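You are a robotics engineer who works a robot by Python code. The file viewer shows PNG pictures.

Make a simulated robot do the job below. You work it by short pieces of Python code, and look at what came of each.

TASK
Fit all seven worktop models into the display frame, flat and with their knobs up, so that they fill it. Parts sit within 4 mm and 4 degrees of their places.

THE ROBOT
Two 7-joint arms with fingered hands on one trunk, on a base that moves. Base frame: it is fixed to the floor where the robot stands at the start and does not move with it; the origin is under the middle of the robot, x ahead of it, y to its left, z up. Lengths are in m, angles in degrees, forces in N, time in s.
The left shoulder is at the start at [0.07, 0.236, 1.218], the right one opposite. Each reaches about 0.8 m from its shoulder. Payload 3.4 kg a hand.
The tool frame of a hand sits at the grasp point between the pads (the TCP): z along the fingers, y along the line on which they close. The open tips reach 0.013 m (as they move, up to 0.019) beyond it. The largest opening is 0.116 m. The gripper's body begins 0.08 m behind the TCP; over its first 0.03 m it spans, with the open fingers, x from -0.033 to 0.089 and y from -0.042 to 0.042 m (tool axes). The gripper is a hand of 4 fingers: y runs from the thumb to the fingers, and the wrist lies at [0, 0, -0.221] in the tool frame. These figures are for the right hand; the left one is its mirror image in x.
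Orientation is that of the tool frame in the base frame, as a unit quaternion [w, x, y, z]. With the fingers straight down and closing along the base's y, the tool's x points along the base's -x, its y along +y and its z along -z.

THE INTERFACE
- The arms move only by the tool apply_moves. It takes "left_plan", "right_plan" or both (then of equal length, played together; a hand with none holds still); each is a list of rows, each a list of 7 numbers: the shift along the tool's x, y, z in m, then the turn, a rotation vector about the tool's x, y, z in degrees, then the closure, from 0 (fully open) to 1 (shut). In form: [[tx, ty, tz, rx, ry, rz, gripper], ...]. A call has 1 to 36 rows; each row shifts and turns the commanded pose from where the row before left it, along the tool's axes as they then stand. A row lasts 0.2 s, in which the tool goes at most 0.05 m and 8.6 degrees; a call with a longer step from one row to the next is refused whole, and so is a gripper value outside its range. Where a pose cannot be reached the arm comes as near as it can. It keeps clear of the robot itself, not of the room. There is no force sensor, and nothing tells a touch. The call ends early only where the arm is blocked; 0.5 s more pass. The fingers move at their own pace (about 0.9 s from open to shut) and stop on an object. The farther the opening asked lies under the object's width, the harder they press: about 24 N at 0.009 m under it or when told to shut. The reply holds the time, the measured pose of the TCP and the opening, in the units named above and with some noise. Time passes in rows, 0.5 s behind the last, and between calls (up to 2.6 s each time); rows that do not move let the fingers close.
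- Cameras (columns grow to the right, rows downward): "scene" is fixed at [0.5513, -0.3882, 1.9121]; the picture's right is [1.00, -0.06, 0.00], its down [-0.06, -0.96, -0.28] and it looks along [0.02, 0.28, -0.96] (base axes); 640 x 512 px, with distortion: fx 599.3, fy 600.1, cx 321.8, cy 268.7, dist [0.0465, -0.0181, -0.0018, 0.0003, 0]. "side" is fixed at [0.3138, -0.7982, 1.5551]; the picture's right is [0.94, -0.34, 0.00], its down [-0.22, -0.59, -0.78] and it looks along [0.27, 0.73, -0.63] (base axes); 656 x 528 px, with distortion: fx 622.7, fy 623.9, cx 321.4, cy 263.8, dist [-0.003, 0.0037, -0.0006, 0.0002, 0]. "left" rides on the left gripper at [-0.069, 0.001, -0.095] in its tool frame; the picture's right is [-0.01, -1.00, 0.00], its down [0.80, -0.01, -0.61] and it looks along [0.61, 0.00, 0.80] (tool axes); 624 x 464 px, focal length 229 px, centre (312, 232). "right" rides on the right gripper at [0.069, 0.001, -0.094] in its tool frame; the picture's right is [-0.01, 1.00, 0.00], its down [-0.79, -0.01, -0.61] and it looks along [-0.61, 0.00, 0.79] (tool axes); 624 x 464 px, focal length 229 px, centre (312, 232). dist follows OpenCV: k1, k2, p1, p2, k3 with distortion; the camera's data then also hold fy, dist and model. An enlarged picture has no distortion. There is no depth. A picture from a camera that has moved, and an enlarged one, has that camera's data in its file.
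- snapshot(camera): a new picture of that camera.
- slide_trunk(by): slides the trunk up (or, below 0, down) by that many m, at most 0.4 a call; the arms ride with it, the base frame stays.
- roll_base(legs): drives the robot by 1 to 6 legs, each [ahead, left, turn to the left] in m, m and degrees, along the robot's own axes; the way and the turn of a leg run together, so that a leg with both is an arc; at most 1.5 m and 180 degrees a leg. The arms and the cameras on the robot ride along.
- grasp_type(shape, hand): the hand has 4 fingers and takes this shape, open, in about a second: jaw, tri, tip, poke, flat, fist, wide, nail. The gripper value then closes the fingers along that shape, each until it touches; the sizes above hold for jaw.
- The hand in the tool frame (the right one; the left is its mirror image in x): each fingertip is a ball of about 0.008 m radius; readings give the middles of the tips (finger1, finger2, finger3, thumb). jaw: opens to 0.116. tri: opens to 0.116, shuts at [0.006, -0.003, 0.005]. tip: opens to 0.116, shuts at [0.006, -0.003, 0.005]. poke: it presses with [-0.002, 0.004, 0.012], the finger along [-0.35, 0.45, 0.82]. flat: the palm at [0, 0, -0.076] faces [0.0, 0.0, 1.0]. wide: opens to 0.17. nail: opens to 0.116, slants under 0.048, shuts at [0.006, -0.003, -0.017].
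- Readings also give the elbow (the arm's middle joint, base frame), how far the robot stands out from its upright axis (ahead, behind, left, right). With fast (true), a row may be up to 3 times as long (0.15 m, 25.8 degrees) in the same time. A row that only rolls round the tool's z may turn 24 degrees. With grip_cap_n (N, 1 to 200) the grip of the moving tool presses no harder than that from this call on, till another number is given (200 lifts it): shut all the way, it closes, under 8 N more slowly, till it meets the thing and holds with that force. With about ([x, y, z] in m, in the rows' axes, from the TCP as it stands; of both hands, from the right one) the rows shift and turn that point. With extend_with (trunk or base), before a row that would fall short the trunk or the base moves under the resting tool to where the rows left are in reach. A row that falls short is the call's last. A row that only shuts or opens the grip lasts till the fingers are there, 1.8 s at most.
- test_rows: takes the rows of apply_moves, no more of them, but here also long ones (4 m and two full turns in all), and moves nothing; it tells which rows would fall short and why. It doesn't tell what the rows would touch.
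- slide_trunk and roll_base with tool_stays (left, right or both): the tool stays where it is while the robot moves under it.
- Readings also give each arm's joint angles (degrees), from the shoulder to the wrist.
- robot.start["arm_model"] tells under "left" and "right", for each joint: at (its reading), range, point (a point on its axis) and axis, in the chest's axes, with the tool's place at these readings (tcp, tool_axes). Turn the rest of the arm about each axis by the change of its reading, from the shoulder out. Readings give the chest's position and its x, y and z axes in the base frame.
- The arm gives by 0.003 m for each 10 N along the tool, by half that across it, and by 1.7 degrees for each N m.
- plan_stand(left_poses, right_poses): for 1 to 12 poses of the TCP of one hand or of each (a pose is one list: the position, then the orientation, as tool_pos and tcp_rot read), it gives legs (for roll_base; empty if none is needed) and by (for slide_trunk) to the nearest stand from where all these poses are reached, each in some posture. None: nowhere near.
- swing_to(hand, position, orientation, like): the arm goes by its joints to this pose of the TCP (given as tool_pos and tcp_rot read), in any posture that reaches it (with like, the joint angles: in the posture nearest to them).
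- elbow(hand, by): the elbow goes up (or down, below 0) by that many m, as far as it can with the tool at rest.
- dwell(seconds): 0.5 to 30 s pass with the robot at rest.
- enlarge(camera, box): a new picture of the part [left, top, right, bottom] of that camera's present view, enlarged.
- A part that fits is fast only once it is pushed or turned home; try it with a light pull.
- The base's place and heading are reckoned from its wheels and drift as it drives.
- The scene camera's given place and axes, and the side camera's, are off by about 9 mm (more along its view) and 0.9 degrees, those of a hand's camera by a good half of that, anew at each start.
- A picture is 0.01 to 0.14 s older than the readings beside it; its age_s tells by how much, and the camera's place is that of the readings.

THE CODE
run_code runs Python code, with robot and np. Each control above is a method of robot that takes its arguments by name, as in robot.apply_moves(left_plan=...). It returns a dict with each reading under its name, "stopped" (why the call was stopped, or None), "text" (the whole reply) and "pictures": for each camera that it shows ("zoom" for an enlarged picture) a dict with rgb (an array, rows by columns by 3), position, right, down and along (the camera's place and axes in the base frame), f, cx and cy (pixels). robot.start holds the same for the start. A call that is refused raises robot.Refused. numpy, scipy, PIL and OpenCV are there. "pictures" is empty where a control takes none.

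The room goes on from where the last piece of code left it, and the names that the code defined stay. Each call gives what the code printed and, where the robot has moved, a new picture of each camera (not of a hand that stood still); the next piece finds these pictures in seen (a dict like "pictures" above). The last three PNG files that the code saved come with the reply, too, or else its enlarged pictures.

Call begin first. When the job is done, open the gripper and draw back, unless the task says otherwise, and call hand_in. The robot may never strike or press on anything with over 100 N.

Request:
begin()

```text
The code runs in /workdir/runs/start0.
t: 0.0
left_tool_pos: [0.447, 0.0596, 1.1883]
left_tcp_rot: [-0.002, 0.0, 1.0, 0.0]
left_gripper_width: 0.1156
left_shape: jaw
left_fingertips: [[-0.0182, 0.0661, 0.0052], [0.019, 0.0665, 0.0046], [0.0189, -0.0659, 0.005], [-0.019, -0.0661, 0.0051]]
left_joint angles: [108.1, 22.9, -78.3, 87.7, -73.3, 108.8, -20.7]
left_elbow: [0.3191, 0.3153, 1.3034]
right_tool_pos: [0.3922, -0.2658, 1.1696]
right_tcp_rot: [-0.001, 0.0, 1.0, 0.001]
right_gripper_width: 0.1159
right_shape: jaw
right_fingertips: [[0.0188, 0.0656, 0.0055], [-0.0185, 0.0662, 0.0054], [-0.0193, -0.067, 0.0055], [0.0191, -0.0657, 0.0043]]
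right_joint angles: [-10.9, 132.8, 28.1, 113.4, -46.8, 83.7, 126.1]
right_elbow: [0.1334, -0.4258, 1.4066]
trunk travel left (down, up): [-0.725, 0.215]
robot x, y, heading: [-0.0048, -0.0016, 0.0]
stands out: [0.543, 0.263, 0.384, 0.506]
chest position: [0.0032, -0.0011, 1.217]
chest axes: [[1.0, 0.0, -0.0025], [0.0, 1.0, 0.0007], [0.0025, -0.0007, 1.0]]
at 0 s; pictures: scene, right, left, side
```

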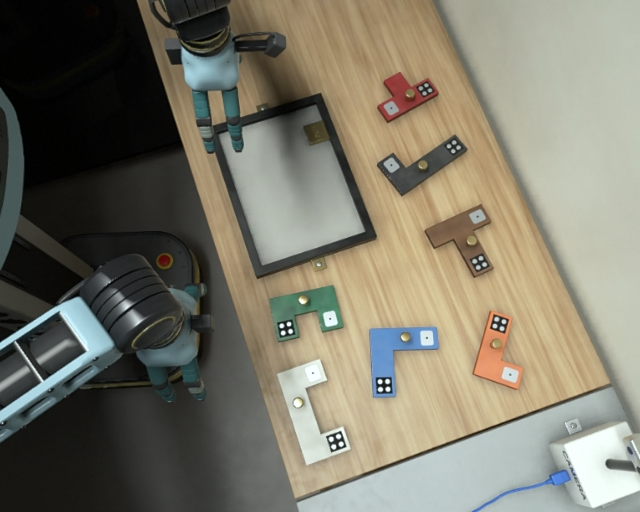

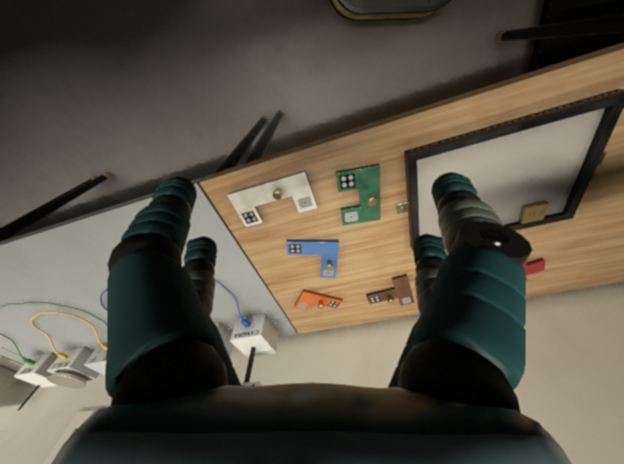

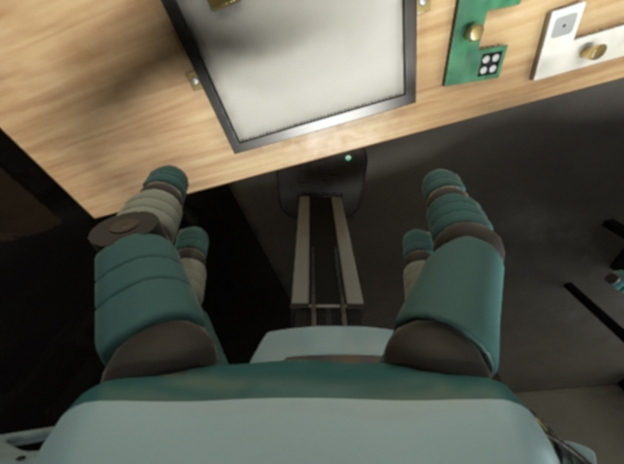

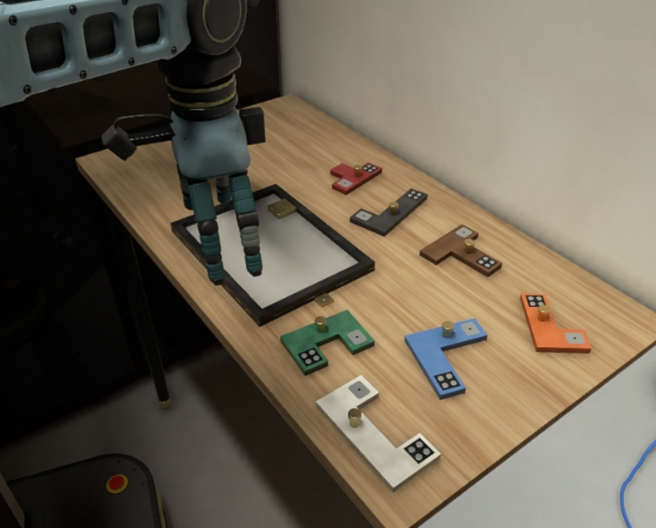

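```python
print({k:v for k,v in robot.start.items() if k not in('pictures','text')})
for c,p in robot.start['pictures'].items(): print(c,{k:(v if k!='rgb' else v.shape) for k,v in p.items()})
a=robot.enlarge(camera='scene',box=[200,80,400,290])
b=robot.enlarge(camera='scene',box=[360,55,530,290])
c=robot.enlarge(camera='scene',box=[255,270,535,480])
print(a['text'])
print({k:(v if k!='rgb' else v.shape) for k,v in a['pictures']['zoom'].items()})
```

```text
{'stopped': None, 't': 0.0, 'left_tool_pos': [0.447, 0.0596, 1.1883], 'left_tcp_rot': [-0.002, 0.0, 1.0, 0.0], 'left_gripper_width': 0.1156, 'left_shape': 'jaw', 'left_fingertips': [[-0.0182, 0.0661, 0.0052], [0.019, 0.0665, 0.0046], [0.0189, -0.0659, 0.005], [-0.019, -0.0661, 0.0051]], 'left_joint angles': [108.1, 22.9, -78.3, 87.7, -73.3, 108.8, -20.7], 'left_elbow': [0.3191, 0.3153, 1.3034], 'right_tool_pos': [0.3922, -0.2658, 1.1696], 'right_tcp_rot': [-0.001, 0.0, 1.0, 0.001], 'right_gripper_width': 0.1159, 'right_shape': 'jaw', 'right_fingertips': [[0.0188, 0.0656, 0.0055], [-0.0185, 0.0662, 0.0054], [-0.0193, -0.067, 0.0055], [0.0191, -0.0657, 0.0043]], 'right_joint angles': [-10.9, 132.8, 28.1, 113.4, -46.8, 83.7, 126.1], 'right_elbow': [0.1334, -0.4258, 1.4066], 'trunk travel left (down, up)': [-0.725, 0.215], 'robot x, y, heading': [-0.0048, -0.0016, 0.0], 'stands out': [0.543, 0.263, 0.384, 0.506], 'chest position': [0.0032, -0.0011, 1.217], 'chest axes': [[1.0, 0.0, -0.0025], [0.0, 1.0, 0.0007], [0.0025, -0.0007, 1.0]], 'arm_model': {'left': {'at': [108.12, 22.87, -78.33, 87.68, -73.28, 108.76, -20.68], 'range': [[-66.0, 170.0], [-23.0, 147.0], [-147.0, 147.0], [2.0, 144.0], [-164.0, 164.0], [-115.0, 115.0], [-172.0, 172.0]], 'point': [[0.0669, 0.1701, 0.0001], [0.0669, 0.237, 0.0001], [0.1387, 0.2689, 0.0237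], [0.3148, 0.3175, 0.0879], [0.3719, 0.2437, 0.1272], [0.4406, 0.0609, 0.194], [0.4409, 0.0609, 0.139]], 'axis': [[0.0, -1.0, 0.0007], [-0.3133, 0.0007, 0.9496], [-0.875, -0.3889, -0.2884], [0.3816, -0.1871, -0.9052], [-0.3332, 0.8856, -0.3235], [0.9355, 0.3533, 0.0035], [-0.004, 0.0006, 1.0]], 'slides': [False, False, False, False, False, False, False], 'tcp': [0.4415, 0.0608, -0.0274], 'tool_axes': [[-1.0, -0.0001, -0.004], [-0.0001, 1.0, -0.0006], [0.004, -0.0006, -1.0]]}, 'right': {'at': [-10.87, 132.78, 28.06, 113.45, -46.82, 83.68, 126.14], 'range': [[-66.0, 170.0], [-23.0, 147.0], [-147.0, 147.0], [2.0, 144.0], [-164.0, 164.0], [-115.0, 115.0], [-172.0, 172.0]], 'point': [[0.0669, -0.1683, 0.0004], [0.0669, -0.2352, 0.0004], [0.0773, -0.2954, 0.0552], [0.1282, -0.4266, 0.1881], [0.2203, -0.3855, 0.1974], [0.3862, -0.2647, 0.1757], [0.3865, -0.2647, 0.1207]], 'axis': [[0.0, -1.0, 0.0007], [-0.9825, 0.0001, 0.1861], [0.1264, -0.7335, 0.6679], [-0.3416, 0.5999, 0.7235], [0.8041, 0.5851, -0.1054], [-0.5886, 0.8084, -0.0025], [0.0053, 0.0008, -1.0]], 'slides': [False, False, False, False, False, False, False], 'tcp': [0.3874, -0.2645, -0.0458], 'tool_axes': [[-1.0, 0.0014, -0.0053], [0.0014, 1.0, 0.0008], [0.0053, 0.0008, -1.0]]}}}
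scene {'position': array([ 0.5513, -0.3882,  1.9121]), 'right': array([ 0.9983, -0.0591,  0.    ]), 'down': array([-0.0567, -0.9579, -0.2815]), 'along': array([ 0.0166,  0.281 , -0.9596]), 'f': 599.3, 'cx': 321.8, 'cy': 268.7, 'fy': 600.1, 'dist': array([ 0.0465, -0.0181, -0.0018,  0.0003,  0.    ]), 'model': 'radial', 'age_s': 0.129, 'rgb': (512, 640, 3)}
right {'position': array([ 0.3231, -0.2658,  1.2632]), 'right': array([0.01  , 0.9999, 0.0015]), 'down': array([ 0.7951, -0.0088,  0.6063]), 'along': array([ 0.6063, -0.0049, -0.7951]), 'f': 229.3, 'cx': 312.0, 'cy': 232.0, 'age_s': 0.116, 'rgb': (464, 624, 3)}
left {'position': array([0.5175, 0.06  , 1.2828]), 'right': array([ 0.0092, -1.    , -0.0012]), 'down': array([-0.7949, -0.008 ,  0.6067]), 'along': array([-0.6067, -0.0047, -0.795 ]), 'f': 229.3, 'cx': 312.0, 'cy': 232.0, 'age_s': 0.114, 'rgb': (464, 624, 3)}
side {'position': array([ 0.3138, -0.7982,  1.5551]), 'right': array([ 0.9388, -0.3445,  0.    ]), 'down': array([-0.2169, -0.5912, -0.7768]), 'along': array([ 0.2676,  0.7293, -0.6297]), 'f': 622.7, 'cx': 321.4, 'cy': 263.8, 'fy': 623.9, 'dist': array([-0.003 ,  0.0037, -0.0006,  0.0002,  0.    ]), 'model': 'radial', 'age_s': 0.122, 'rgb': (528, 656, 3)}
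2.45 times; it has an f, cx and cy of its own
{'position': array([ 0.5513, -0.3882,  1.9121]), 'right': array([ 0.9983, -0.0591,  0.    ]), 'down': array([-0.0567, -0.9579, -0.2815]), 'along': array([ 0.0166,  0.281 , -0.9596]), 'f': 1471.0, 'cx': 373.2, 'cy': 459.7, 'age_s': 0.129, 'rgb': (512, 640, 3)}
at 0 s; pictures: 002_zoom.png, 003_zoom.png, 004_zoom.png
```

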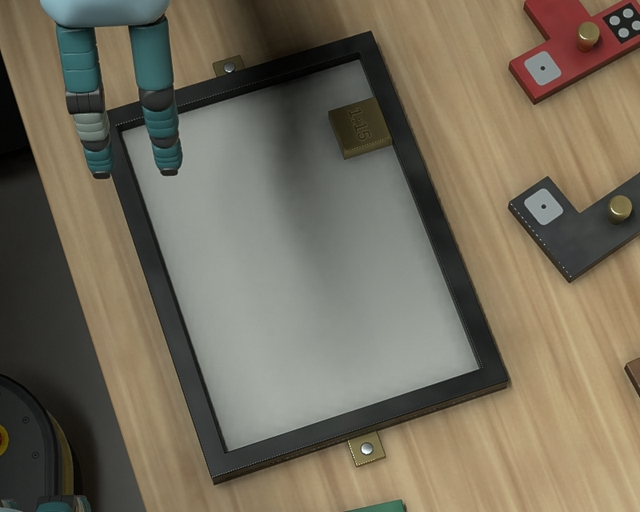

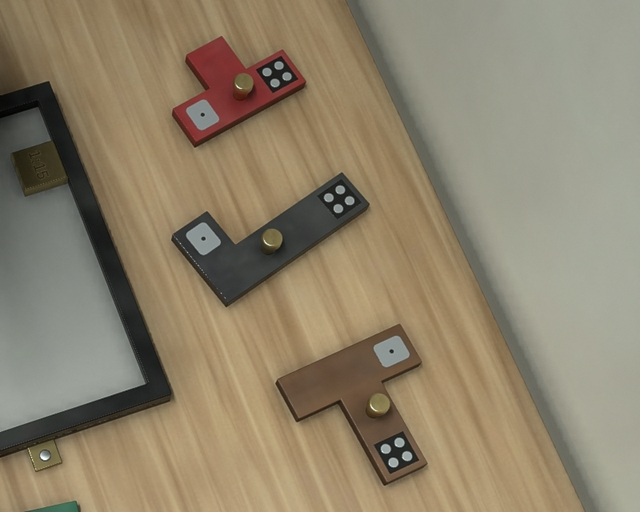

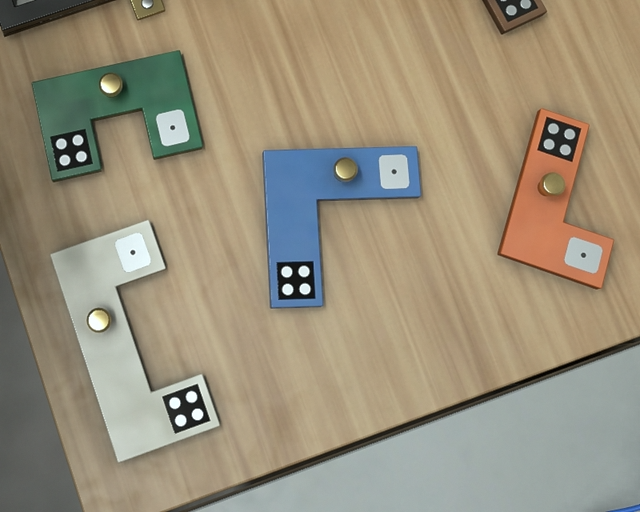

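```python
import cv2, itertools
from PIL import Image
from scipy.spatial.transform import Rotation as Rot
from scipy.optimize import least_squares
np.set_printoptions(precision=4,suppress=True,linewidth=160)
def camR(p): 
    R=np.array([p['right'],p['down'],p['along']],float)
    u,s,vt=np.linalg.svd(R); return u@vt
def Kd(p):
    K=np.array([[p['f'],0,p['cx']],[0,p.get('fy',p['f']),p['cy']],[0,0,1.]])
    return K,np.array(p.get('dist',np.zeros(5)),float)
def proj(p,X):
    X=np.atleast_2d(X).astype(float); K,d=Kd(p)
    Y=(X-p['position'])@camR(p).T
    x=Y[:,0]/Y[:,2]; y=Y[:,1]/Y[:,2]; r2=x*x+y*y
    k=1+d[0]*r2+d[1]*r2**2+d[4]*r2**3
    xd=x*k+2*d[2]*x*y+d[3]*(r2+2*x*x); yd=y*k+d[2]*(r2+2*y*y)+2*d[3]*x*y
    return np.c_[K[0,0]*xd+K[0,2],K[1,1]*yd+K[1,2]]
def ray(p,uv):
    K,d=Kd(p); uv=np.atleast_2d(uv).astype(float)
    n=cv2.undistortPoints(uv.reshape(-1,1,2),K,d).reshape(-1,2)
    v=np.c_[n,np.ones(len(n))]@camR(p)
    return v/np.linalg.norm(v,axis=1)[:,None]
def onz(p,uv,z):
    v=ray(p,uv); t=(z-p['position'][2])/v[:,2]
    return p['position']+v*t[:,None]
def tri(obs):
    A=np.zeros((3,3));b=np.zeros(3)
    for p,uv in obs:
        v=ray(p,uv)[0]; M=np.eye(3)-np.outer(v,v); A+=M; b+=M@p['position']
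    X=np.linalg.solve(A,b)
    return X,[np.linalg.norm(np.cross(X-p['position'],ray(p,uv)[0])) for p,uv in obs]
P0=robot.start['pictures']
S,D,Rr,L=P0['scene'],P0['side'],P0['right'],P0['left']
for n,o in dict(whitesink=[(S,(313.5,372)),(D,(359,389.5)),(Rr,(305,203))],greensink=[(S,(330.5,318.5)),(D,(356,338)),(Rr,(351,216))],bluesink=[(S,(427.5,337.5)),(D,(470,328))],orange=[(S,(510.5,375)),(D,(574,338))],brown=[(S,(477.5,216)),(D,(464,233))],red=[(S,(391,108)),(D,(343,183))]).items():
    print(n,tri(o),tri(o[:2]))
z1=robot.enlarge(camera='side',box=[265,290,495,500])
z2=robot.enlarge(camera='side',box=[160,150,400,340])
z3=robot.enlarge(camera='side',box=[310,340,420,440])
```

```text
whitesink (array([ 0.5518, -0.277 ,  0.8684]), [np.float64(0.01249920391477826), np.float64(0.009460670022020655), np.float64(0.004323211364872588)]) (array([ 0.5531, -0.2713,  0.8597]), [np.float64(0.010475928356249537), np.float64(0.010475928356249654)])
greensink (array([ 0.5868, -0.1828,  0.8654]), [np.float64(0.011004955585930416), np.float64(0.00885877926932619), np.float64(0.004153146031942212)]) (array([ 0.5879, -0.1787,  0.8619]), [np.float64(0.009653176361622736), np.float64(0.009653176361622735)])
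bluesink (array([ 0.7565, -0.2261,  0.8702]), [np.float64(0.012054862882786154), np.float64(0.01205486288278625)]) (array([ 0.7565, -0.2261,  0.8702]), [np.float64(0.012054862882786154), np.float64(0.01205486288278625)])
orange (array([ 0.8909, -0.3003,  0.872 ]), [np.float64(0.013309021839074767), np.float64(0.013309021839074538)]) (array([ 0.8909, -0.3003,  0.872 ]), [np.float64(0.013309021839074767), np.float64(0.013309021839074538)])
brown (array([ 0.8732, -0.0064,  0.8717]), [np.float64(0.012488594383809927), np.float64(0.012488594383809679)]) (array([ 0.8732, -0.0064,  0.8717]), [np.float64(0.012488594383809927), np.float64(0.012488594383809679)])
red (array([0.73  , 0.229 , 0.8738]), [np.float64(0.007935647573595639), np.float64(0.007935647573595382)]) (array([0.73  , 0.229 , 0.8738]), [np.float64(0.007935647573595639), np.float64(0.007935647573595382)])
at 0 s; pictures: 005_zoom.png, 006_zoom.png, 007_zoom.png
```

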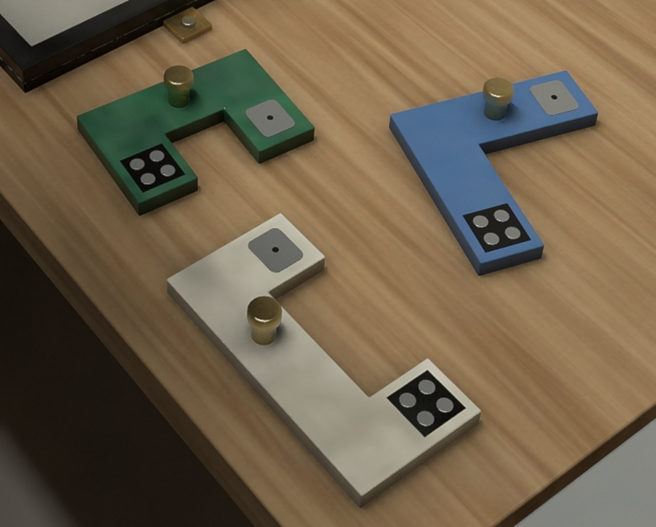

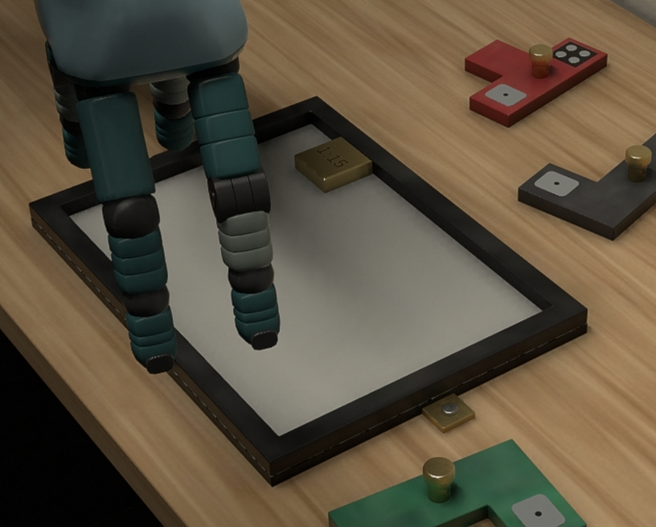

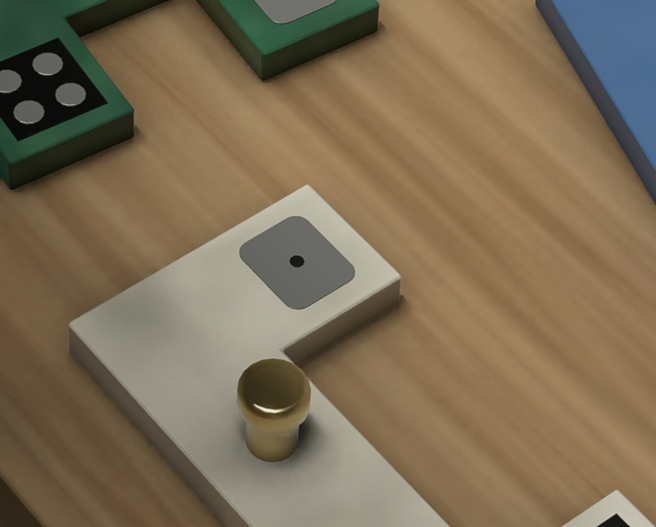

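```python
def rect(p,x0,x1,y0,y1,z,res=0.0006):
    xs=np.arange(x0,x1,res); ys=np.arange(y1,y0,-res)
    X,Y=np.meshgrid(xs,ys)
    uv=proj(p,np.c_[X.ravel(),Y.ravel(),np.full(X.size,z)]).astype(np.float32)
    return cv2.remap(np.ascontiguousarray(p['rgb']),uv[:,0].reshape(X.shape),uv[:,1].reshape(X.shape),cv2.INTER_CUBIC)
def save(n,im): Image.fromarray(im).save(n)
save('rect.png',rect(S,0.35,0.98,-0.48,0.33,0.865,0.0008))
A=a['pictures']['zoom']
fc=onz(A,[(118,126),(360,52),(484,367),(225,453)],0.865); print(fc)
print([np.linalg.norm(fc[i]-fc[(i+1)%4]) for i in range(4)])
print(onz(A,[(329,110),(374,97),(392,139),(345,153)],0.865))
# cells: (col,row), x right, y up as seen from above
shapes=dict(
 red=[(0,0),(1,0),(2,0),(1,1)],
 black=[(0,0),(1,0),(2,0),(3,0),(0,1)],
 brown=[(0,2),(1,2),(2,2),(1,1),(1,0)],
 green=[(0,0),(0,1),(1,1),(2,1),(2,0)],
 blue=[(0,0),(0,1),(0,2),(1,2),(2,2)],
 orange=[(0,0),(1,0),(0,1),(0,2)],
 white=[(0,0),(1,0),(0,1),(0,2),(0,3),(1,3)])
def rotc(c,k):
    for _ in range(k%4): c=(-c[1],c[0])
    return c
W,H=5,7; block=(4,5)
free={(i,j) for i in range(W) for j in range(H)}-{block}
pl={}
for n,s in shapes.items():
    pl[n]=[]
    for k in range(4):
        r=[rotc(c,k) for c in s]
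        for dx in range(-5,10):
            for dy in range(-5,12):
                cs=frozenset((x+dx,y+dy) for x,y in r)
                if cs<=free: pl[n].append((k,dx,dy,cs))
sols=[]
def solve(left,names,cur):
    if not names: sols.append(dict(cur)); return
    c=min(left)
    for n in names:
        for q in pl[n]:
            if c in q[3] and q[3]<=left: solve(left-q[3],[m for m in names if m!=n],cur+[(n,q)])
solve(frozenset(free),list(shapes),[])
print(len(sols))
for s in sols:
    print({n:q[:3] for n,q in s.items()})
    for j in range(H-1,-1,-1):
        print(' '.join(next((n[:3] for n,q in s.items() if (i,j) in q[3]),'###') for i in range(W)))
```

```text
[[ 0.3833  0.2063  0.865 ]
 [ 0.5791  0.2615  0.865 ]
 [ 0.6573 -0.0136  0.865 ]
 [ 0.4598 -0.0699  0.865 ]]
[np.float64(0.20340221322207308), np.float64(0.2860897366528636), np.float64(0.20535272329177576), np.float64(0.2865990074395837)]
[[0.5514 0.2106 0.865 ]
 [0.5879 0.2201 0.865 ]
 [0.6    0.182  0.865 ]
 [0.5621 0.1719 0.865 ]]
1
{'blue': (0, 0, 0), 'white': (0, 0, 3), 'black': (0, 1, 0), 'green': (2, 3, 5), 'red': (0, 2, 1), 'brown': (3, 2, 4), 'orange': (3, 2, 6)}
whi whi ora ora ora
whi gre ora gre ###
whi gre gre gre bro
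whi whi bro bro bro
blu blu blu red bro
blu bla red red red
blu bla bla bla bla
at 0 s; pictures: rect.png
```

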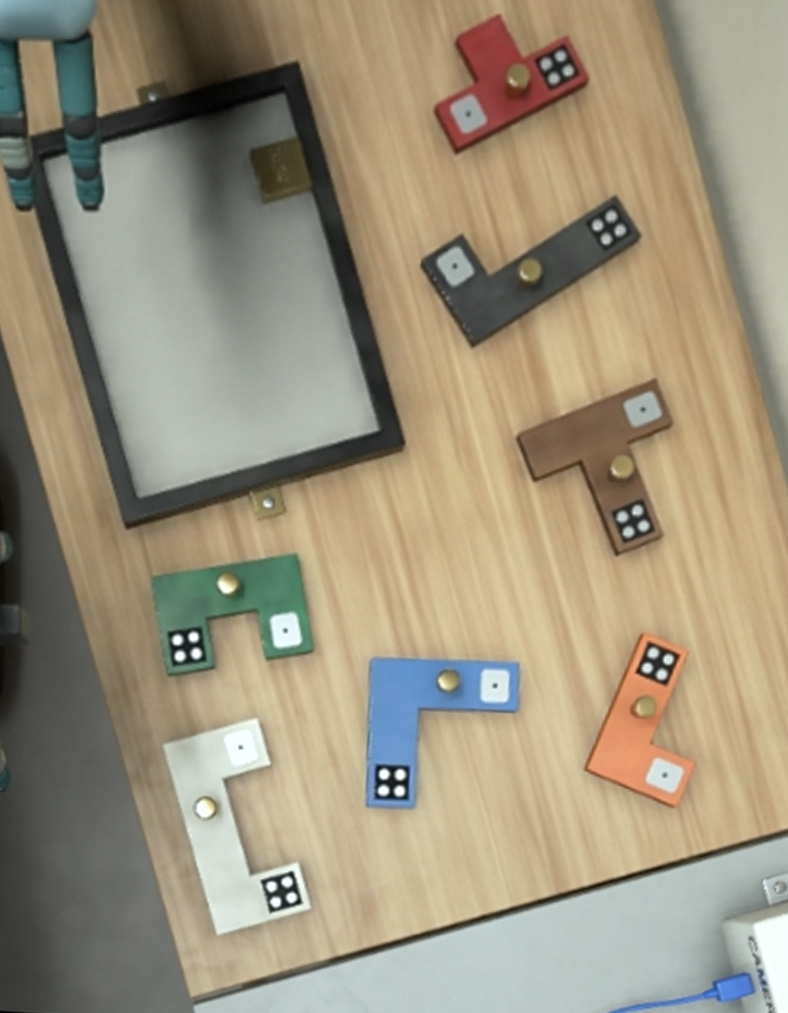

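```python
print('legs',onz(Rr,[(265,120),(280,113),(498,37),(108,177)],0.0), onz(D,[(165,405)],0))
print('table',onz(S,[(297,500),(610,385),(140,0),(435,0)],0.855),onz(D,[(76,160),(290,96)],0.855))
for z in (0.15,0.25,0.35):
    print('base',z,onz(S,[(200,270),(200,360),(160,232),(130,388),(90,275)],z)[:,:2].ravel(), onz(Rr,[(333,3),(390,20),(440,8)],z)[:,:2].ravel())
def show(r,keys=None):
    for k,v in r.items():
        if k in('pictures','text','arm_model'): continue
        if keys is None or any(q in k for q in keys): print(k,v)
for sh in ('tri','tip'):
    r=robot.grasp_type(shape=sh,hand='left'); print(sh); show(r,['left_fing','left_grip'])
    for g in (0.5,0.7,0.85,1.0):
        r=robot.apply_moves(left_plan=[[0,0,0,0,0,0,g]]); print(g,r['left_gripper_width'],r['left_fingertips'])
        if g==0.85:
            save(f'{sh}.png',np.hstack([r['pictures']['left']['rgb'],robot.enlarge(camera='side',box=[150,130,310,300])['pictures']['zoom']['rgb'][:464]]))
```

```text
legs [[ 0.5729 -0.5036  0.    ]
 [ 0.5419 -0.4249  0.    ]
 [ 0.2635  0.5191  0.    ]
 [ 0.8686 -1.4625  0.    ]] [[ 0.28   0.518 -0.   ]]
table [[ 0.5055 -0.4715  0.855 ]
 [ 1.0526 -0.3165  0.855 ]
 [ 0.2257  0.5249  0.855 ]
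 [ 0.84    0.4898  0.855 ]] [[0.2208 0.5494 0.855 ]
 [0.7772 0.7083 0.855 ]]
base 0.15 [ 0.2099  0.1455  0.2095 -0.129   0.0866  0.2758  0.009  -0.197  -0.1219  0.149 ] [ 0.1746 -0.1899  0.2201  0.0163  0.1908  0.1853]
base 0.25 [ 0.2292  0.1153  0.2289 -0.1437  0.113   0.2381  0.0398 -0.2079 -0.0837  0.1185] [ 0.1879 -0.1967  0.2293 -0.0091  0.2027  0.1448]
base 0.35 [ 0.2486  0.085   0.2483 -0.1584  0.1394  0.2004  0.0706 -0.2187 -0.0455  0.088 ] [ 0.2013 -0.2035  0.2386 -0.0344  0.2145  0.1043]
tri
left_gripper_width 0.1156
left_fingertips [[-0.0182, 0.0661, 0.0052], [0.019, 0.0665, 0.0046], [0.0189, -0.0659, 0.005], [-0.019, -0.0661, 0.0051]]
0.5 0.0569 [[-0.0193, 0.0371, 0.0033], [0.0185, 0.0372, 0.0038], [0.0197, -0.0362, 0.0048], [-0.0189, -0.0366, 0.0038]]
0.7 0.0331 [[-0.0183, 0.0238, 0.0057], [0.0184, 0.0239, 0.0045], [0.0193, -0.0256, 0.0054], [-0.0196, -0.0254, 0.0048]]
0.85 0.017 [[-0.0192, 0.0164, 0.004], [0.0188, 0.0167, 0.0038], [0.0192, -0.0161, 0.0033], [-0.0194, -0.0167, 0.0044]]
Traceback (most recent call last):
  File "code4", line 15, in <module>
    save(f'{sh}.png',np.hstack([r['pictures']['left']['rgb'],robot.enlarge(camera='side',box=[150,130,310,300])['pictures']['zoom']['rgb'][:464]]))
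                                ~~~~~~~~~~~~~^^^^^^^^
KeyError: 'left'
at 6 s; pictures: scene, left, side
```

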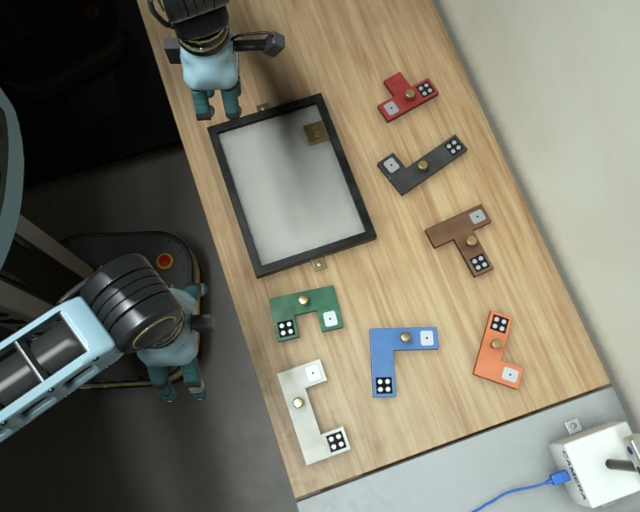

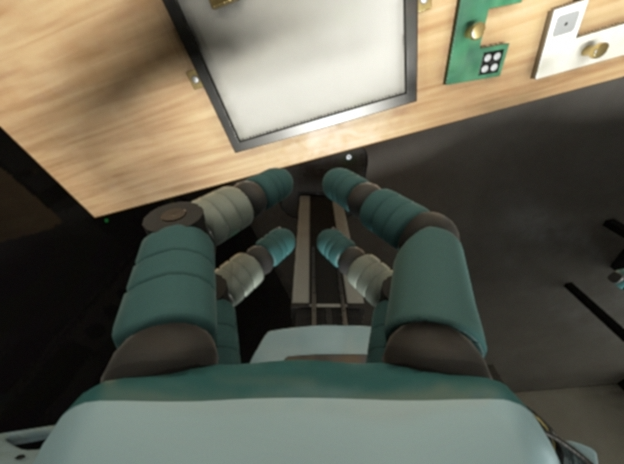

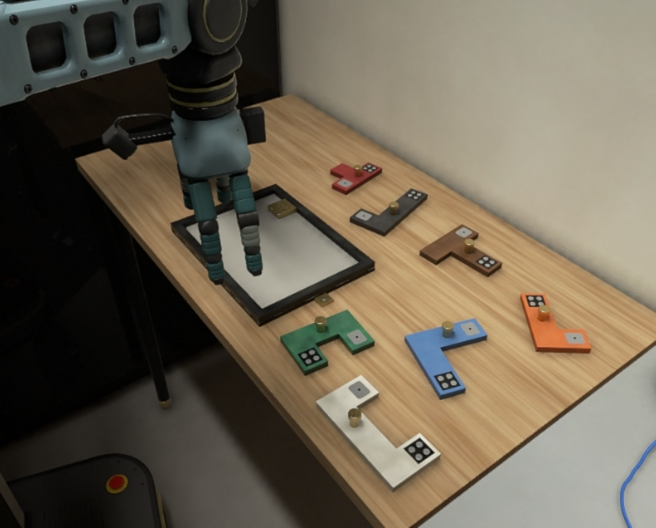

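```python
print(r['text']); print(r['pictures'].keys())
print({k:(v['age_s']) for k,v in seen.items()})
r=robot.grasp_type(shape='tri',hand='left'); print(r['text'])
s=robot.snapshot(camera='side'); print(s['text'], s.keys())
import inspect
print([m for m in dir(robot) if not m.startswith('_')])
```

```text
t: 6.0
left_tool_pos: [0.4461, 0.0594, 1.1902]
left_tcp_rot: [-0.002, 0.0, 1.0, 0.001]
left_gripper_width: 0.017
left_shape: tri
left_fingertips: [[-0.0192, 0.0164, 0.004], [0.0188, 0.0167, 0.0038], [0.0192, -0.0161, 0.0033], [-0.0194, -0.0167, 0.0044]]
left_joint angles: [108.1, 23.1, -78.3, 88.1, -73.1, 108.8, -20.5]
left_elbow: [0.3211, 0.3182, 1.3019]
right_tool_pos: [0.3926, -0.2655, 1.1699]
right_tcp_rot: [-0.001, 0.0, 1.0, 0.002]
right_gripper_width: 0.1159
right_shape: jaw
right_fingertips: [[0.0188, 0.0656, 0.0055], [-0.0185, 0.0662, 0.0054], [-0.0193, -0.067, 0.0055], [0.0191, -0.0657, 0.0043]]
right_joint angles: [-11.0, 132.9, 28.1, 113.3, -46.7, 83.7, 126.1]
right_elbow: [0.1324, -0.4234, 1.4076]
left joints allow a turn about the tool's z of: [150.0, -200.0]
trunk travel left (down, up): [-0.725, 0.215]
robot x, y, heading: [-0.0048, -0.0016, 0.0]
stands out: [0.542, 0.263, 0.385, 0.506]
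chest position: [0.0032, -0.0011, 1.217]
chest axes: [[1.0, 0.0, -0.0025], [0.0, 1.0, 0.0007], [0.0025, -0.0007, 1.0]]
dict_keys([])
{'scene': 0.135, 'right': 0.122, 'left': 0.12, 'side': 0.128}
t: 7.0
left_tool_pos: [0.4461, 0.0594, 1.1902]
left_tcp_rot: [-0.002, 0.0, 1.0, 0.001]
left_gripper_width: 0.1139
left_shape: tri
left_fingertips: [[-0.0189, 0.064, 0.0044], [0.0188, 0.0642, 0.0049], [0.0193, -0.0654, 0.0051], [-0.0194, -0.0654, 0.0034]]
left_joint angles: [108.1, 23.1, -78.3, 88.1, -73.1, 108.8, -20.5]
left_elbow: [0.3211, 0.3182, 1.3019]
right_tool_pos: [0.3926, -0.2655, 1.1699]
right_tcp_rot: [-0.001, 0.0, 1.0, 0.002]
right_gripper_width: 0.1159
right_shape: jaw
right_fingertips: [[0.0188, 0.0656, 0.0055], [-0.0185, 0.0662, 0.0054], [-0.0193, -0.067, 0.0055], [0.0191, -0.0657, 0.0043]]
right_joint angles: [-11.0, 132.9, 28.1, 113.3, -46.7, 83.7, 126.1]
right_elbow: [0.1324, -0.4234, 1.4076]
trunk travel left (down, up): [-0.725, 0.215]
robot x, y, heading: [-0.0048, -0.0016, 0.0]
stands out: [0.542, 0.263, 0.385, 0.506]
chest position: [0.0032, -0.0011, 1.217]
chest axes: [[1.0, 0.0, -0.0025], [0.0, 1.0, 0.0007], [0.0025, -0.0007, 1.0]]
taken dict_keys(['stopped', 'text', 'taken', 'pictures'])
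['Refused', 'start']
at 7 s; pictures: scene, left, side
```

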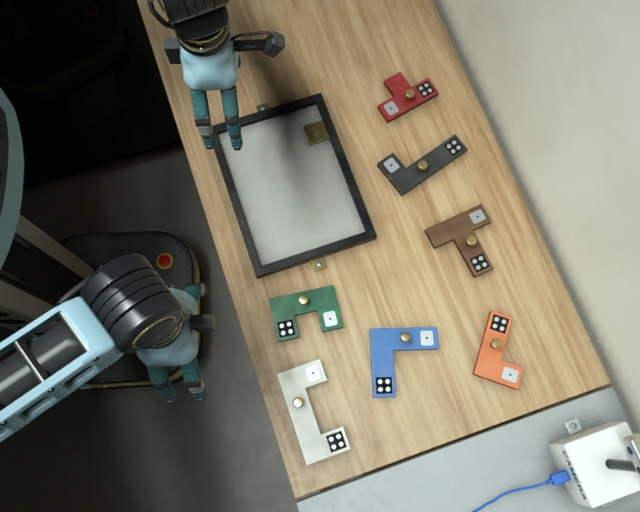

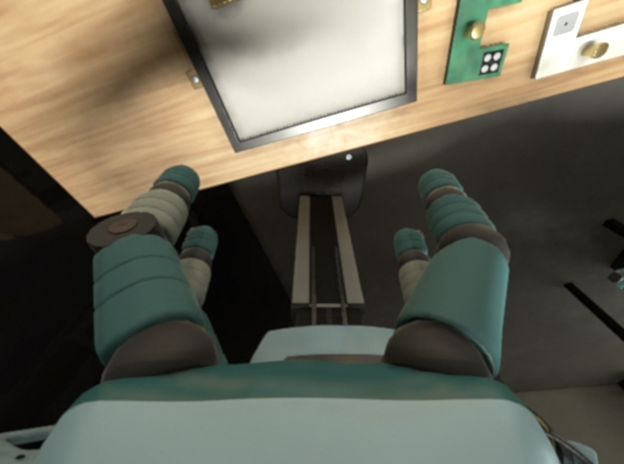

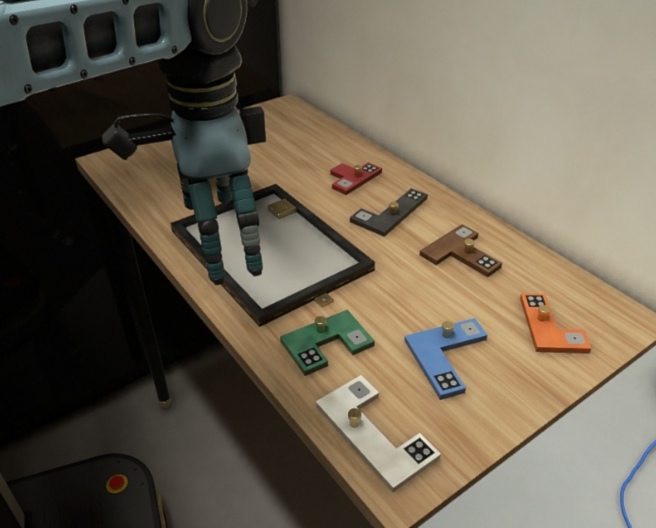

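```python
def snap(c): return list(robot.snapshot(camera=c)['pictures'].values())[0]
def zoom(c,box): return robot.enlarge(camera=c,box=[float(x) for x in box])['pictures']['zoom']
for sh in ('tri','tip','nail'):
    r=robot.grasp_type(shape=sh,hand='left'); print(sh); show(r,['left_fing','left_grip'])
    for g in (0.7,0.85,1.0):
        r=robot.apply_moves(left_plan=[[0,0,0,0,0,0,g]]); print(g,r['left_gripper_width'],r['left_fingertips'])
        if g==0.85:
            save(f'{sh}.png',np.hstack([zoom('left',[190,130,430,310])['rgb'],zoom('side',[150,130,310,300])['rgb'][:464]]))
```

```text
tri
left_gripper_width 0.1148
left_fingertips [[-0.0188, 0.0661, 0.0045], [0.0188, 0.0659, 0.005], [0.0183, -0.0658, 0.0049], [-0.0194, -0.0654, 0.0034]]
0.7 0.0357 [[-0.0183, 0.0244, 0.0045], [0.0185, 0.0256, 0.004], [0.0187, -0.0251, 0.0041], [-0.0198, -0.0244, 0.0054]]
0.85 0.0149 [[-0.0188, 0.0104, 0.0029], [0.0189, 0.0113, 0.0036], [0.0188, -0.011, 0.0021], [-0.0185, -0.013, 0.0032]]
1.0 0.0002 [[-0.019, 0.0052, 0.0029], [0.0193, 0.005, 0.0041], [0.0193, -0.0046, 0.0041], [-0.0192, -0.004, 0.0025]]
tip
left_gripper_width 0.1151
left_fingertips [[-0.0191, 0.0612, 0.006], [0.0189, 0.061, 0.0062], [0.0183, -0.0605, 0.0053], [-0.0182, -0.0608, 0.0064]]
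0.7 0.0321 [[-0.0195, 0.0218, 0.0042], [0.0192, 0.022, 0.0042], [0.0192, -0.0223, 0.0054], [-0.0191, -0.0234, 0.0037]]
0.85 0.016 [[-0.0192, 0.016, 0.0038], [0.0186, 0.0163, 0.0049], [0.019, -0.0152, 0.0053], [-0.0184, -0.0161, 0.0054]]
1.0 0.0 [[-0.0197, 0.0063, 0.004], [0.0188, 0.0052, 0.0039], [0.0193, -0.0052, 0.0042], [-0.0187, -0.004, 0.0034]]
nail
left_gripper_width 0.116
left_fingertips [[-0.0189, 0.0583, 0.0071], [0.0198, 0.059, 0.007], [0.0195, -0.0613, 0.0072], [-0.0186, -0.0612, 0.0067]]
0.7 0.0346 [[-0.0188, 0.0249, -0.0167], [0.0196, 0.025, -0.0169], [0.0195, -0.025, -0.0173], [-0.0187, -0.0249, -0.017]]
0.85 0.0166 [[-0.0199, 0.0171, -0.0171], [0.0192, 0.0164, -0.0175], [0.0184, -0.0171, -0.0174], [-0.0193, -0.0161, -0.0174]]
1.0 0.0 [[-0.0181, 0.0054, -0.0181], [0.0183, 0.0045, -0.0189], [0.0196, -0.0045, -0.0197], [-0.0183, -0.0046, -0.0192]]
at 24 s; pictures: scene, left, side, tri.png, tip.png, nail.png
```

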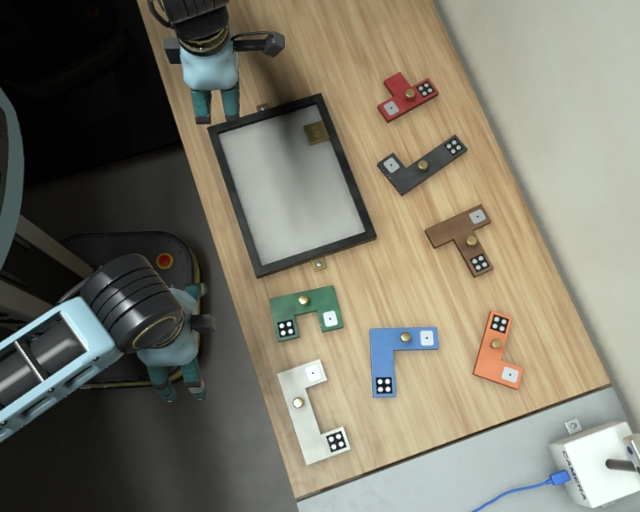

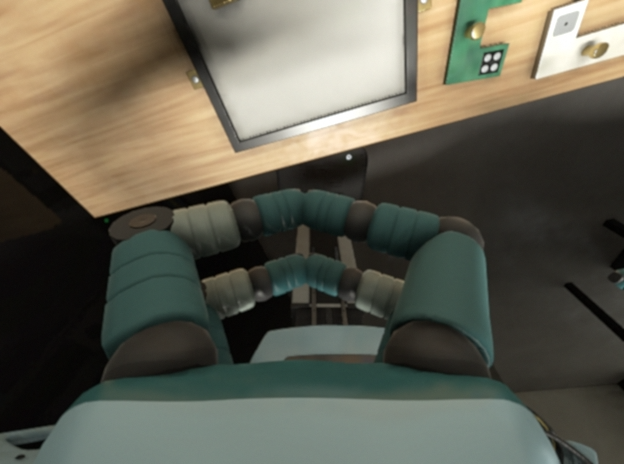

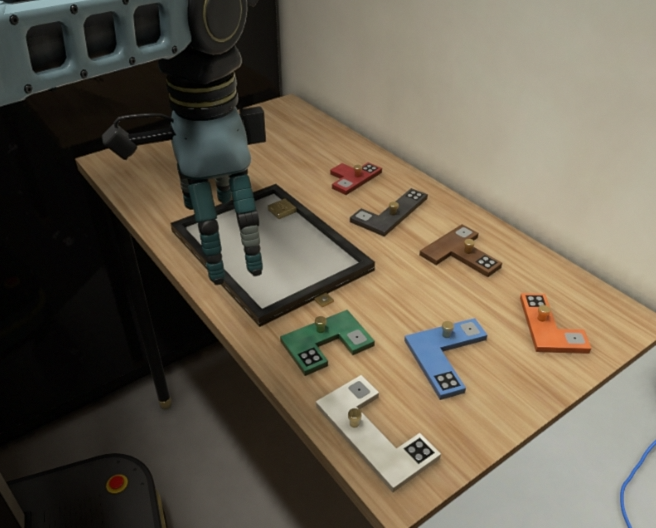

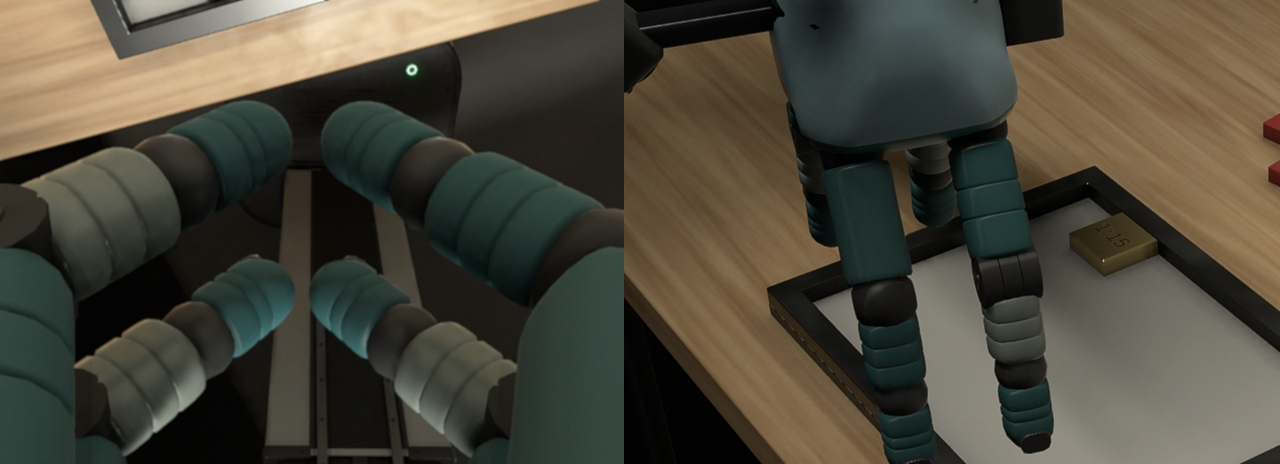

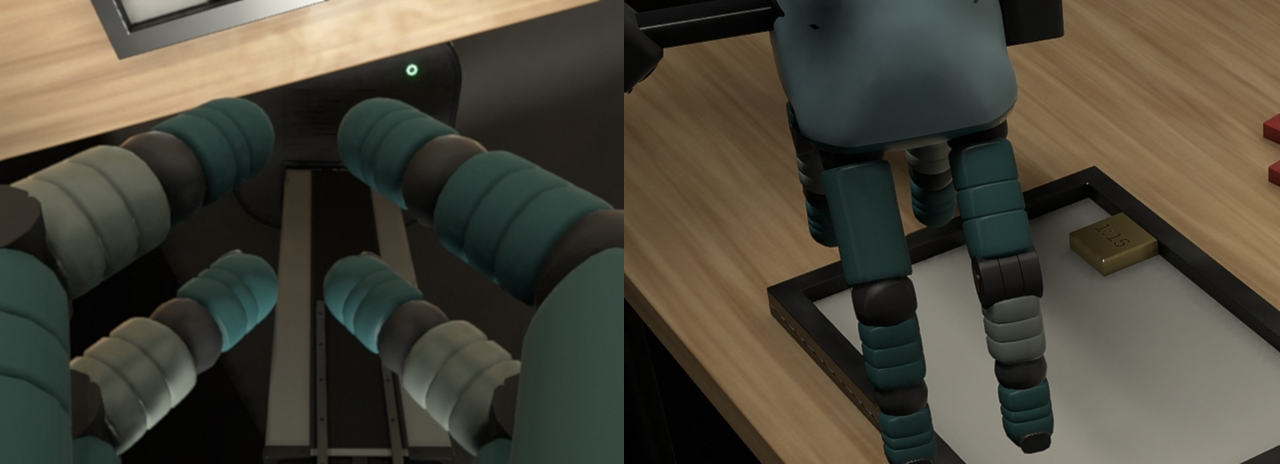

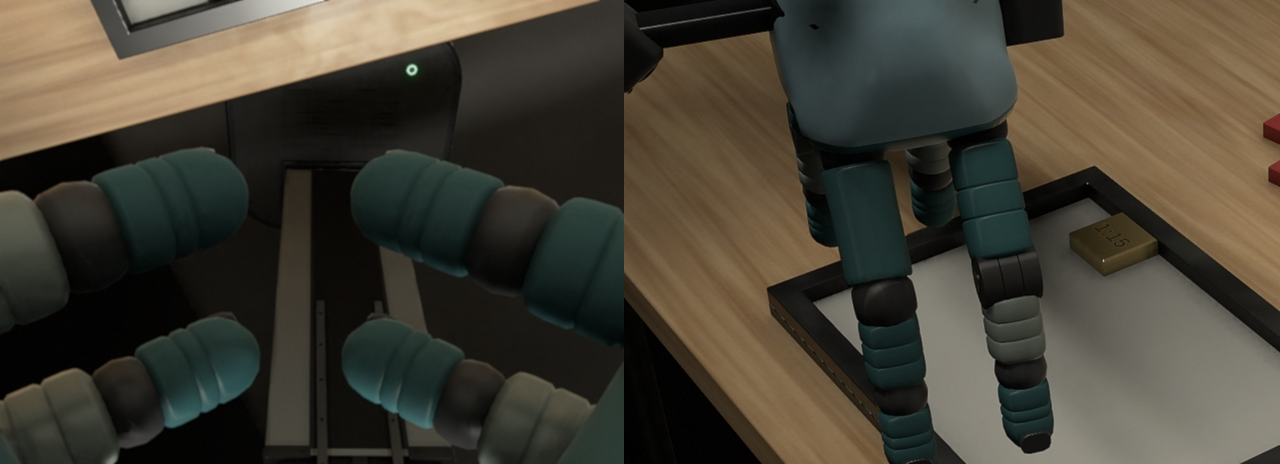

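```python
import time
ST={}; GR={'left':0.0,'right':0.0}
def upd(r):
    ST.update({k:v for k,v in r.items() if k not in('pictures',)})
    if r.get('stopped'): print('STOPPED:',r['stopped'])
    return r
def pose(h):
    q=ST[h+'_tcp_rot']; return np.array(ST[h+'_tool_pos'],float),Rot.from_quat([q[1],q[2],q[3],q[0]]).as_matrix()
R0=np.diag([-1.,1,-1])
def Rz(a): return Rot.from_euler('z',a,degrees=True).as_matrix()
def Rdown(yaw): return Rz(yaw)@R0
def yawof(R): 
    M=R@R0.T; return np.degrees(np.arctan2(M[1,0]-M[0,1],M[0,0]+M[1,1]))
def wrap(a): return (a+180)%360-180
def quat(R):
    q=Rot.from_matrix(R).as_quat(); return [float(q[3]),float(q[0]),float(q[1]),float(q[2])]
def rows_to(p0,Ra,p1,Rb,g,step=0.03,astep=7.0,dyaw=None):
    if dyaw is None:
        rv=Rot.from_matrix(Ra.T@Rb).as_rotvec(); ang=np.degrees(np.linalg.norm(rv))
        f=lambda t: Ra@Rot.from_rotvec(rv*t).as_matrix()
    else:
        rv=Rot.from_matrix(Ra.T@Rz(-dyaw)@Rb).as_rotvec(); ang=abs(dyaw)+np.degrees(np.linalg.norm(rv))
        f=lambda t: Rz(dyaw*t)@Ra@Rot.from_rotvec(rv*t).as_matrix()
    n=int(max(1,np.ceil(np.linalg.norm(p1-p0)/step),np.ceil(ang/astep)))
    rows=[];Rp=Ra
    for i in range(1,n+1):
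        Rn=f(i/n)
        rows.append([float(x) for x in (*(Rp.T@(p1-p0)/n),*np.degrees(Rot.from_matrix(Rp.T@Rn).as_rotvec()),g)]); Rp=Rn
    return rows
def play(h,rows,**kw):
    for i in range(0,len(rows),36):
        r=upd(robot.apply_moves(**{h+'_plan':rows[i:i+36]},**kw))
        if r.get('stopped'): break
    return r
def go(h,p,R,step=0.03,astep=7.0,dyaw=None,fix=0,quiet=False):
    p=np.array(p,float)
    r=play(h,rows_to(*pose(h),p,R,GR[h],step,astep,dyaw))
    for _ in range(fix):
        if r.get('stopped'): break
        r=play(h,rows_to(*pose(h),p,R,GR[h],step,astep))
    q,Q=pose(h)
    if not quiet: print(h,'at',q,'err mm',np.round((q-p)*1e3,1),'rot err',np.round(np.degrees(Rot.from_matrix(Q@R.T).as_rotvec()),2),'J',ST[h+'_joint angles'])
    return r
def test(h,p,R,dyaw=None):
    return robot.test_rows(**{h+'_plan':rows_to(*pose(h),np.array(p,float),R,GR[h],0.2,40,dyaw)})['text']
upd(robot.grasp_type(shape='jaw',hand='left'))
side0=snap('side')
r=upd(robot.roll_base(legs=[[0,0,16]]))
x,y,hd=ST['robot x, y, heading']; print(x,y,hd)
d=Rz(-hd)@np.array([0.183-x,-0.337-y,0]); print(d)
r=upd(robot.roll_base(legs=[[float(d[0]),float(d[1]),0]])); print(r['text'])
side1=snap('side'); print(np.abs(side0['rgb'].astype(int)-side1['rgb']).mean(),side1['age_s'])
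```

```text
0.0034 -0.0021 16.2
[ 0.079  -0.3717  0.    ]
t: 29.0
left_tool_pos: [0.5922, -0.1504, 1.1899]
left_tcp_rot: [0.0, -0.141, 0.99, 0.0]
left_gripper_width: 0.1149
left_shape: jaw
left_fingertips: [[-0.0191, 0.0656, 0.0051], [0.0198, 0.0654, 0.0053], [0.019, -0.0659, 0.0056], [-0.0188, -0.0658, 0.0038]]
left_joint angles: [108.1, 23.2, -78.2, 88.1, -73.1, 108.9, -20.5]
left_elbow: [0.3943, 0.062, 1.3068]
right_tool_pos: [0.6315, -0.4776, 1.1713]
right_tcp_rot: [-0.001, -0.14, 0.99, 0.001]
right_gripper_width: 0.1159
right_shape: jaw
right_fingertips: [[0.0188, 0.0656, 0.0055], [-0.0185, 0.0662, 0.0054], [-0.0193, -0.067, 0.0055], [0.0191, -0.0657, 0.0043]]
right_joint angles: [-11.0, 132.9, 28.2, 113.3, -46.7, 83.7, 126.1]
right_elbow: [0.4257, -0.7106, 1.4073]
trunk travel left (down, up): [-0.725, 0.215]
robot x, y, heading: [0.1806, -0.3355, 16.1]
stands out: [0.541, 0.263, 0.387, 0.504]
chest position: [0.1831, -0.3318, 1.2185]
chest axes: [[0.9605, 0.2783, -0.0021], [-0.2783, 0.9605, -0.001], [0.0017, 0.0016, 1.0]]
57.08007764381621 0.117
at 29 s; pictures: scene, right, left, side
```

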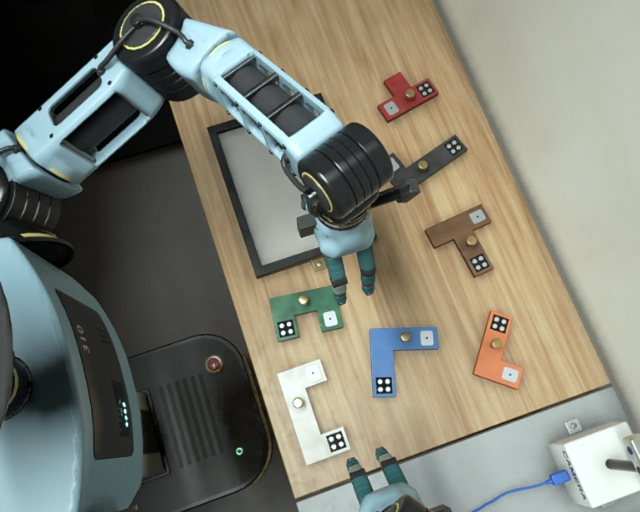

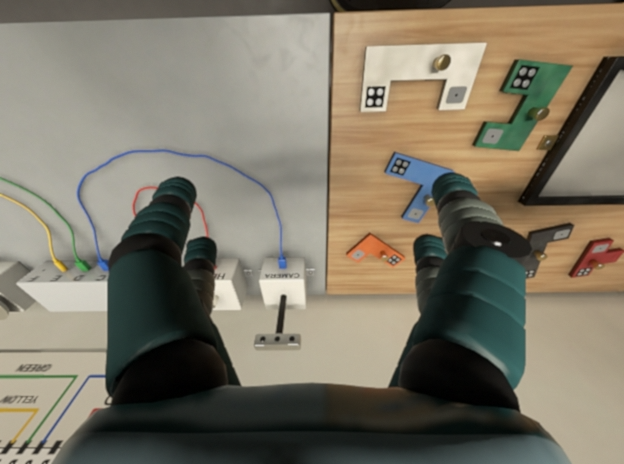

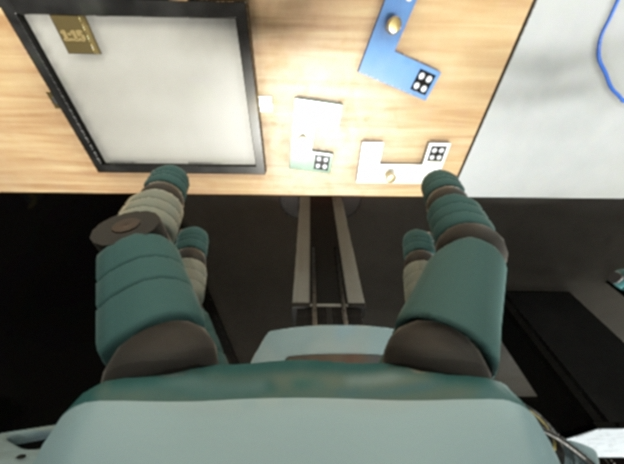

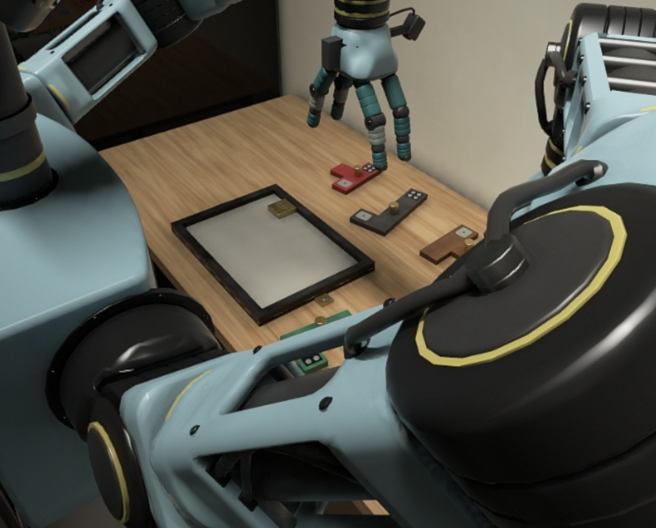

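```python
O=np.array([0.46,-0.07,0]); TH=16.0
def W2B(u,v,z): return O+Rz(TH)@np.array([u,v,0])+np.array([0,0,z])
print(test('left',W2B(0.08,-0.15,1.0),Rdown(106)))
go('left',W2B(0.08,-0.15,1.02),Rdown(106),dyaw=90)
t=time.time(); z=zoom('left',[212,20,412,170]); print(time.time()-t,{k:v for k,v in z.items() if k!='rgb'})
t=time.time(); p=snap('left'); print(time.time()-t,{k:v for k,v in p.items() if k!='rgb'})
print(ST['left_tcp_rot'])
```

```text
every row is in reach
left fingertips at the last pose, as now bent (base frame): [[0.509, -0.193, 0.994], [0.52, -0.23, 0.994], [0.647, -0.194, 0.994], [0.636, -0.157, 0.995]]
left at [ 0.5778 -0.1935  1.0196] err mm [-0.4 -1.4 -0.4] rot err [-0.11  0.23  0.17] J [104.6, 22.0, -101.6, 102.0, -77.7, 81.5, 77.6]
1.386465072631836 {'position': array([ 0.5601, -0.128 ,  1.1131]), 'right': array([ 0.9575,  0.2885, -0.0044]), 'down': array([ 0.232 , -0.7607,  0.6062]), 'along': array([ 0.1715, -0.5815, -0.7952]), 'f': 709.2, 'cx': 312.0, 'cy': 655.8, 'age_s': 0.134}
1.6149218082427979 {'position': array([ 0.5601, -0.128 ,  1.1131]), 'right': array([ 0.9575,  0.2885, -0.0044]), 'down': array([ 0.232 , -0.7607,  0.6062]), 'along': array([ 0.1715, -0.5815, -0.7952]), 'f': 229.3, 'cx': 312.0, 'cy': 232.0, 'age_s': 0.134}
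[0.002, 0.8, -0.601, -0.001]
at 32 s; pictures: scene, left, side, 043_zoom.png
```

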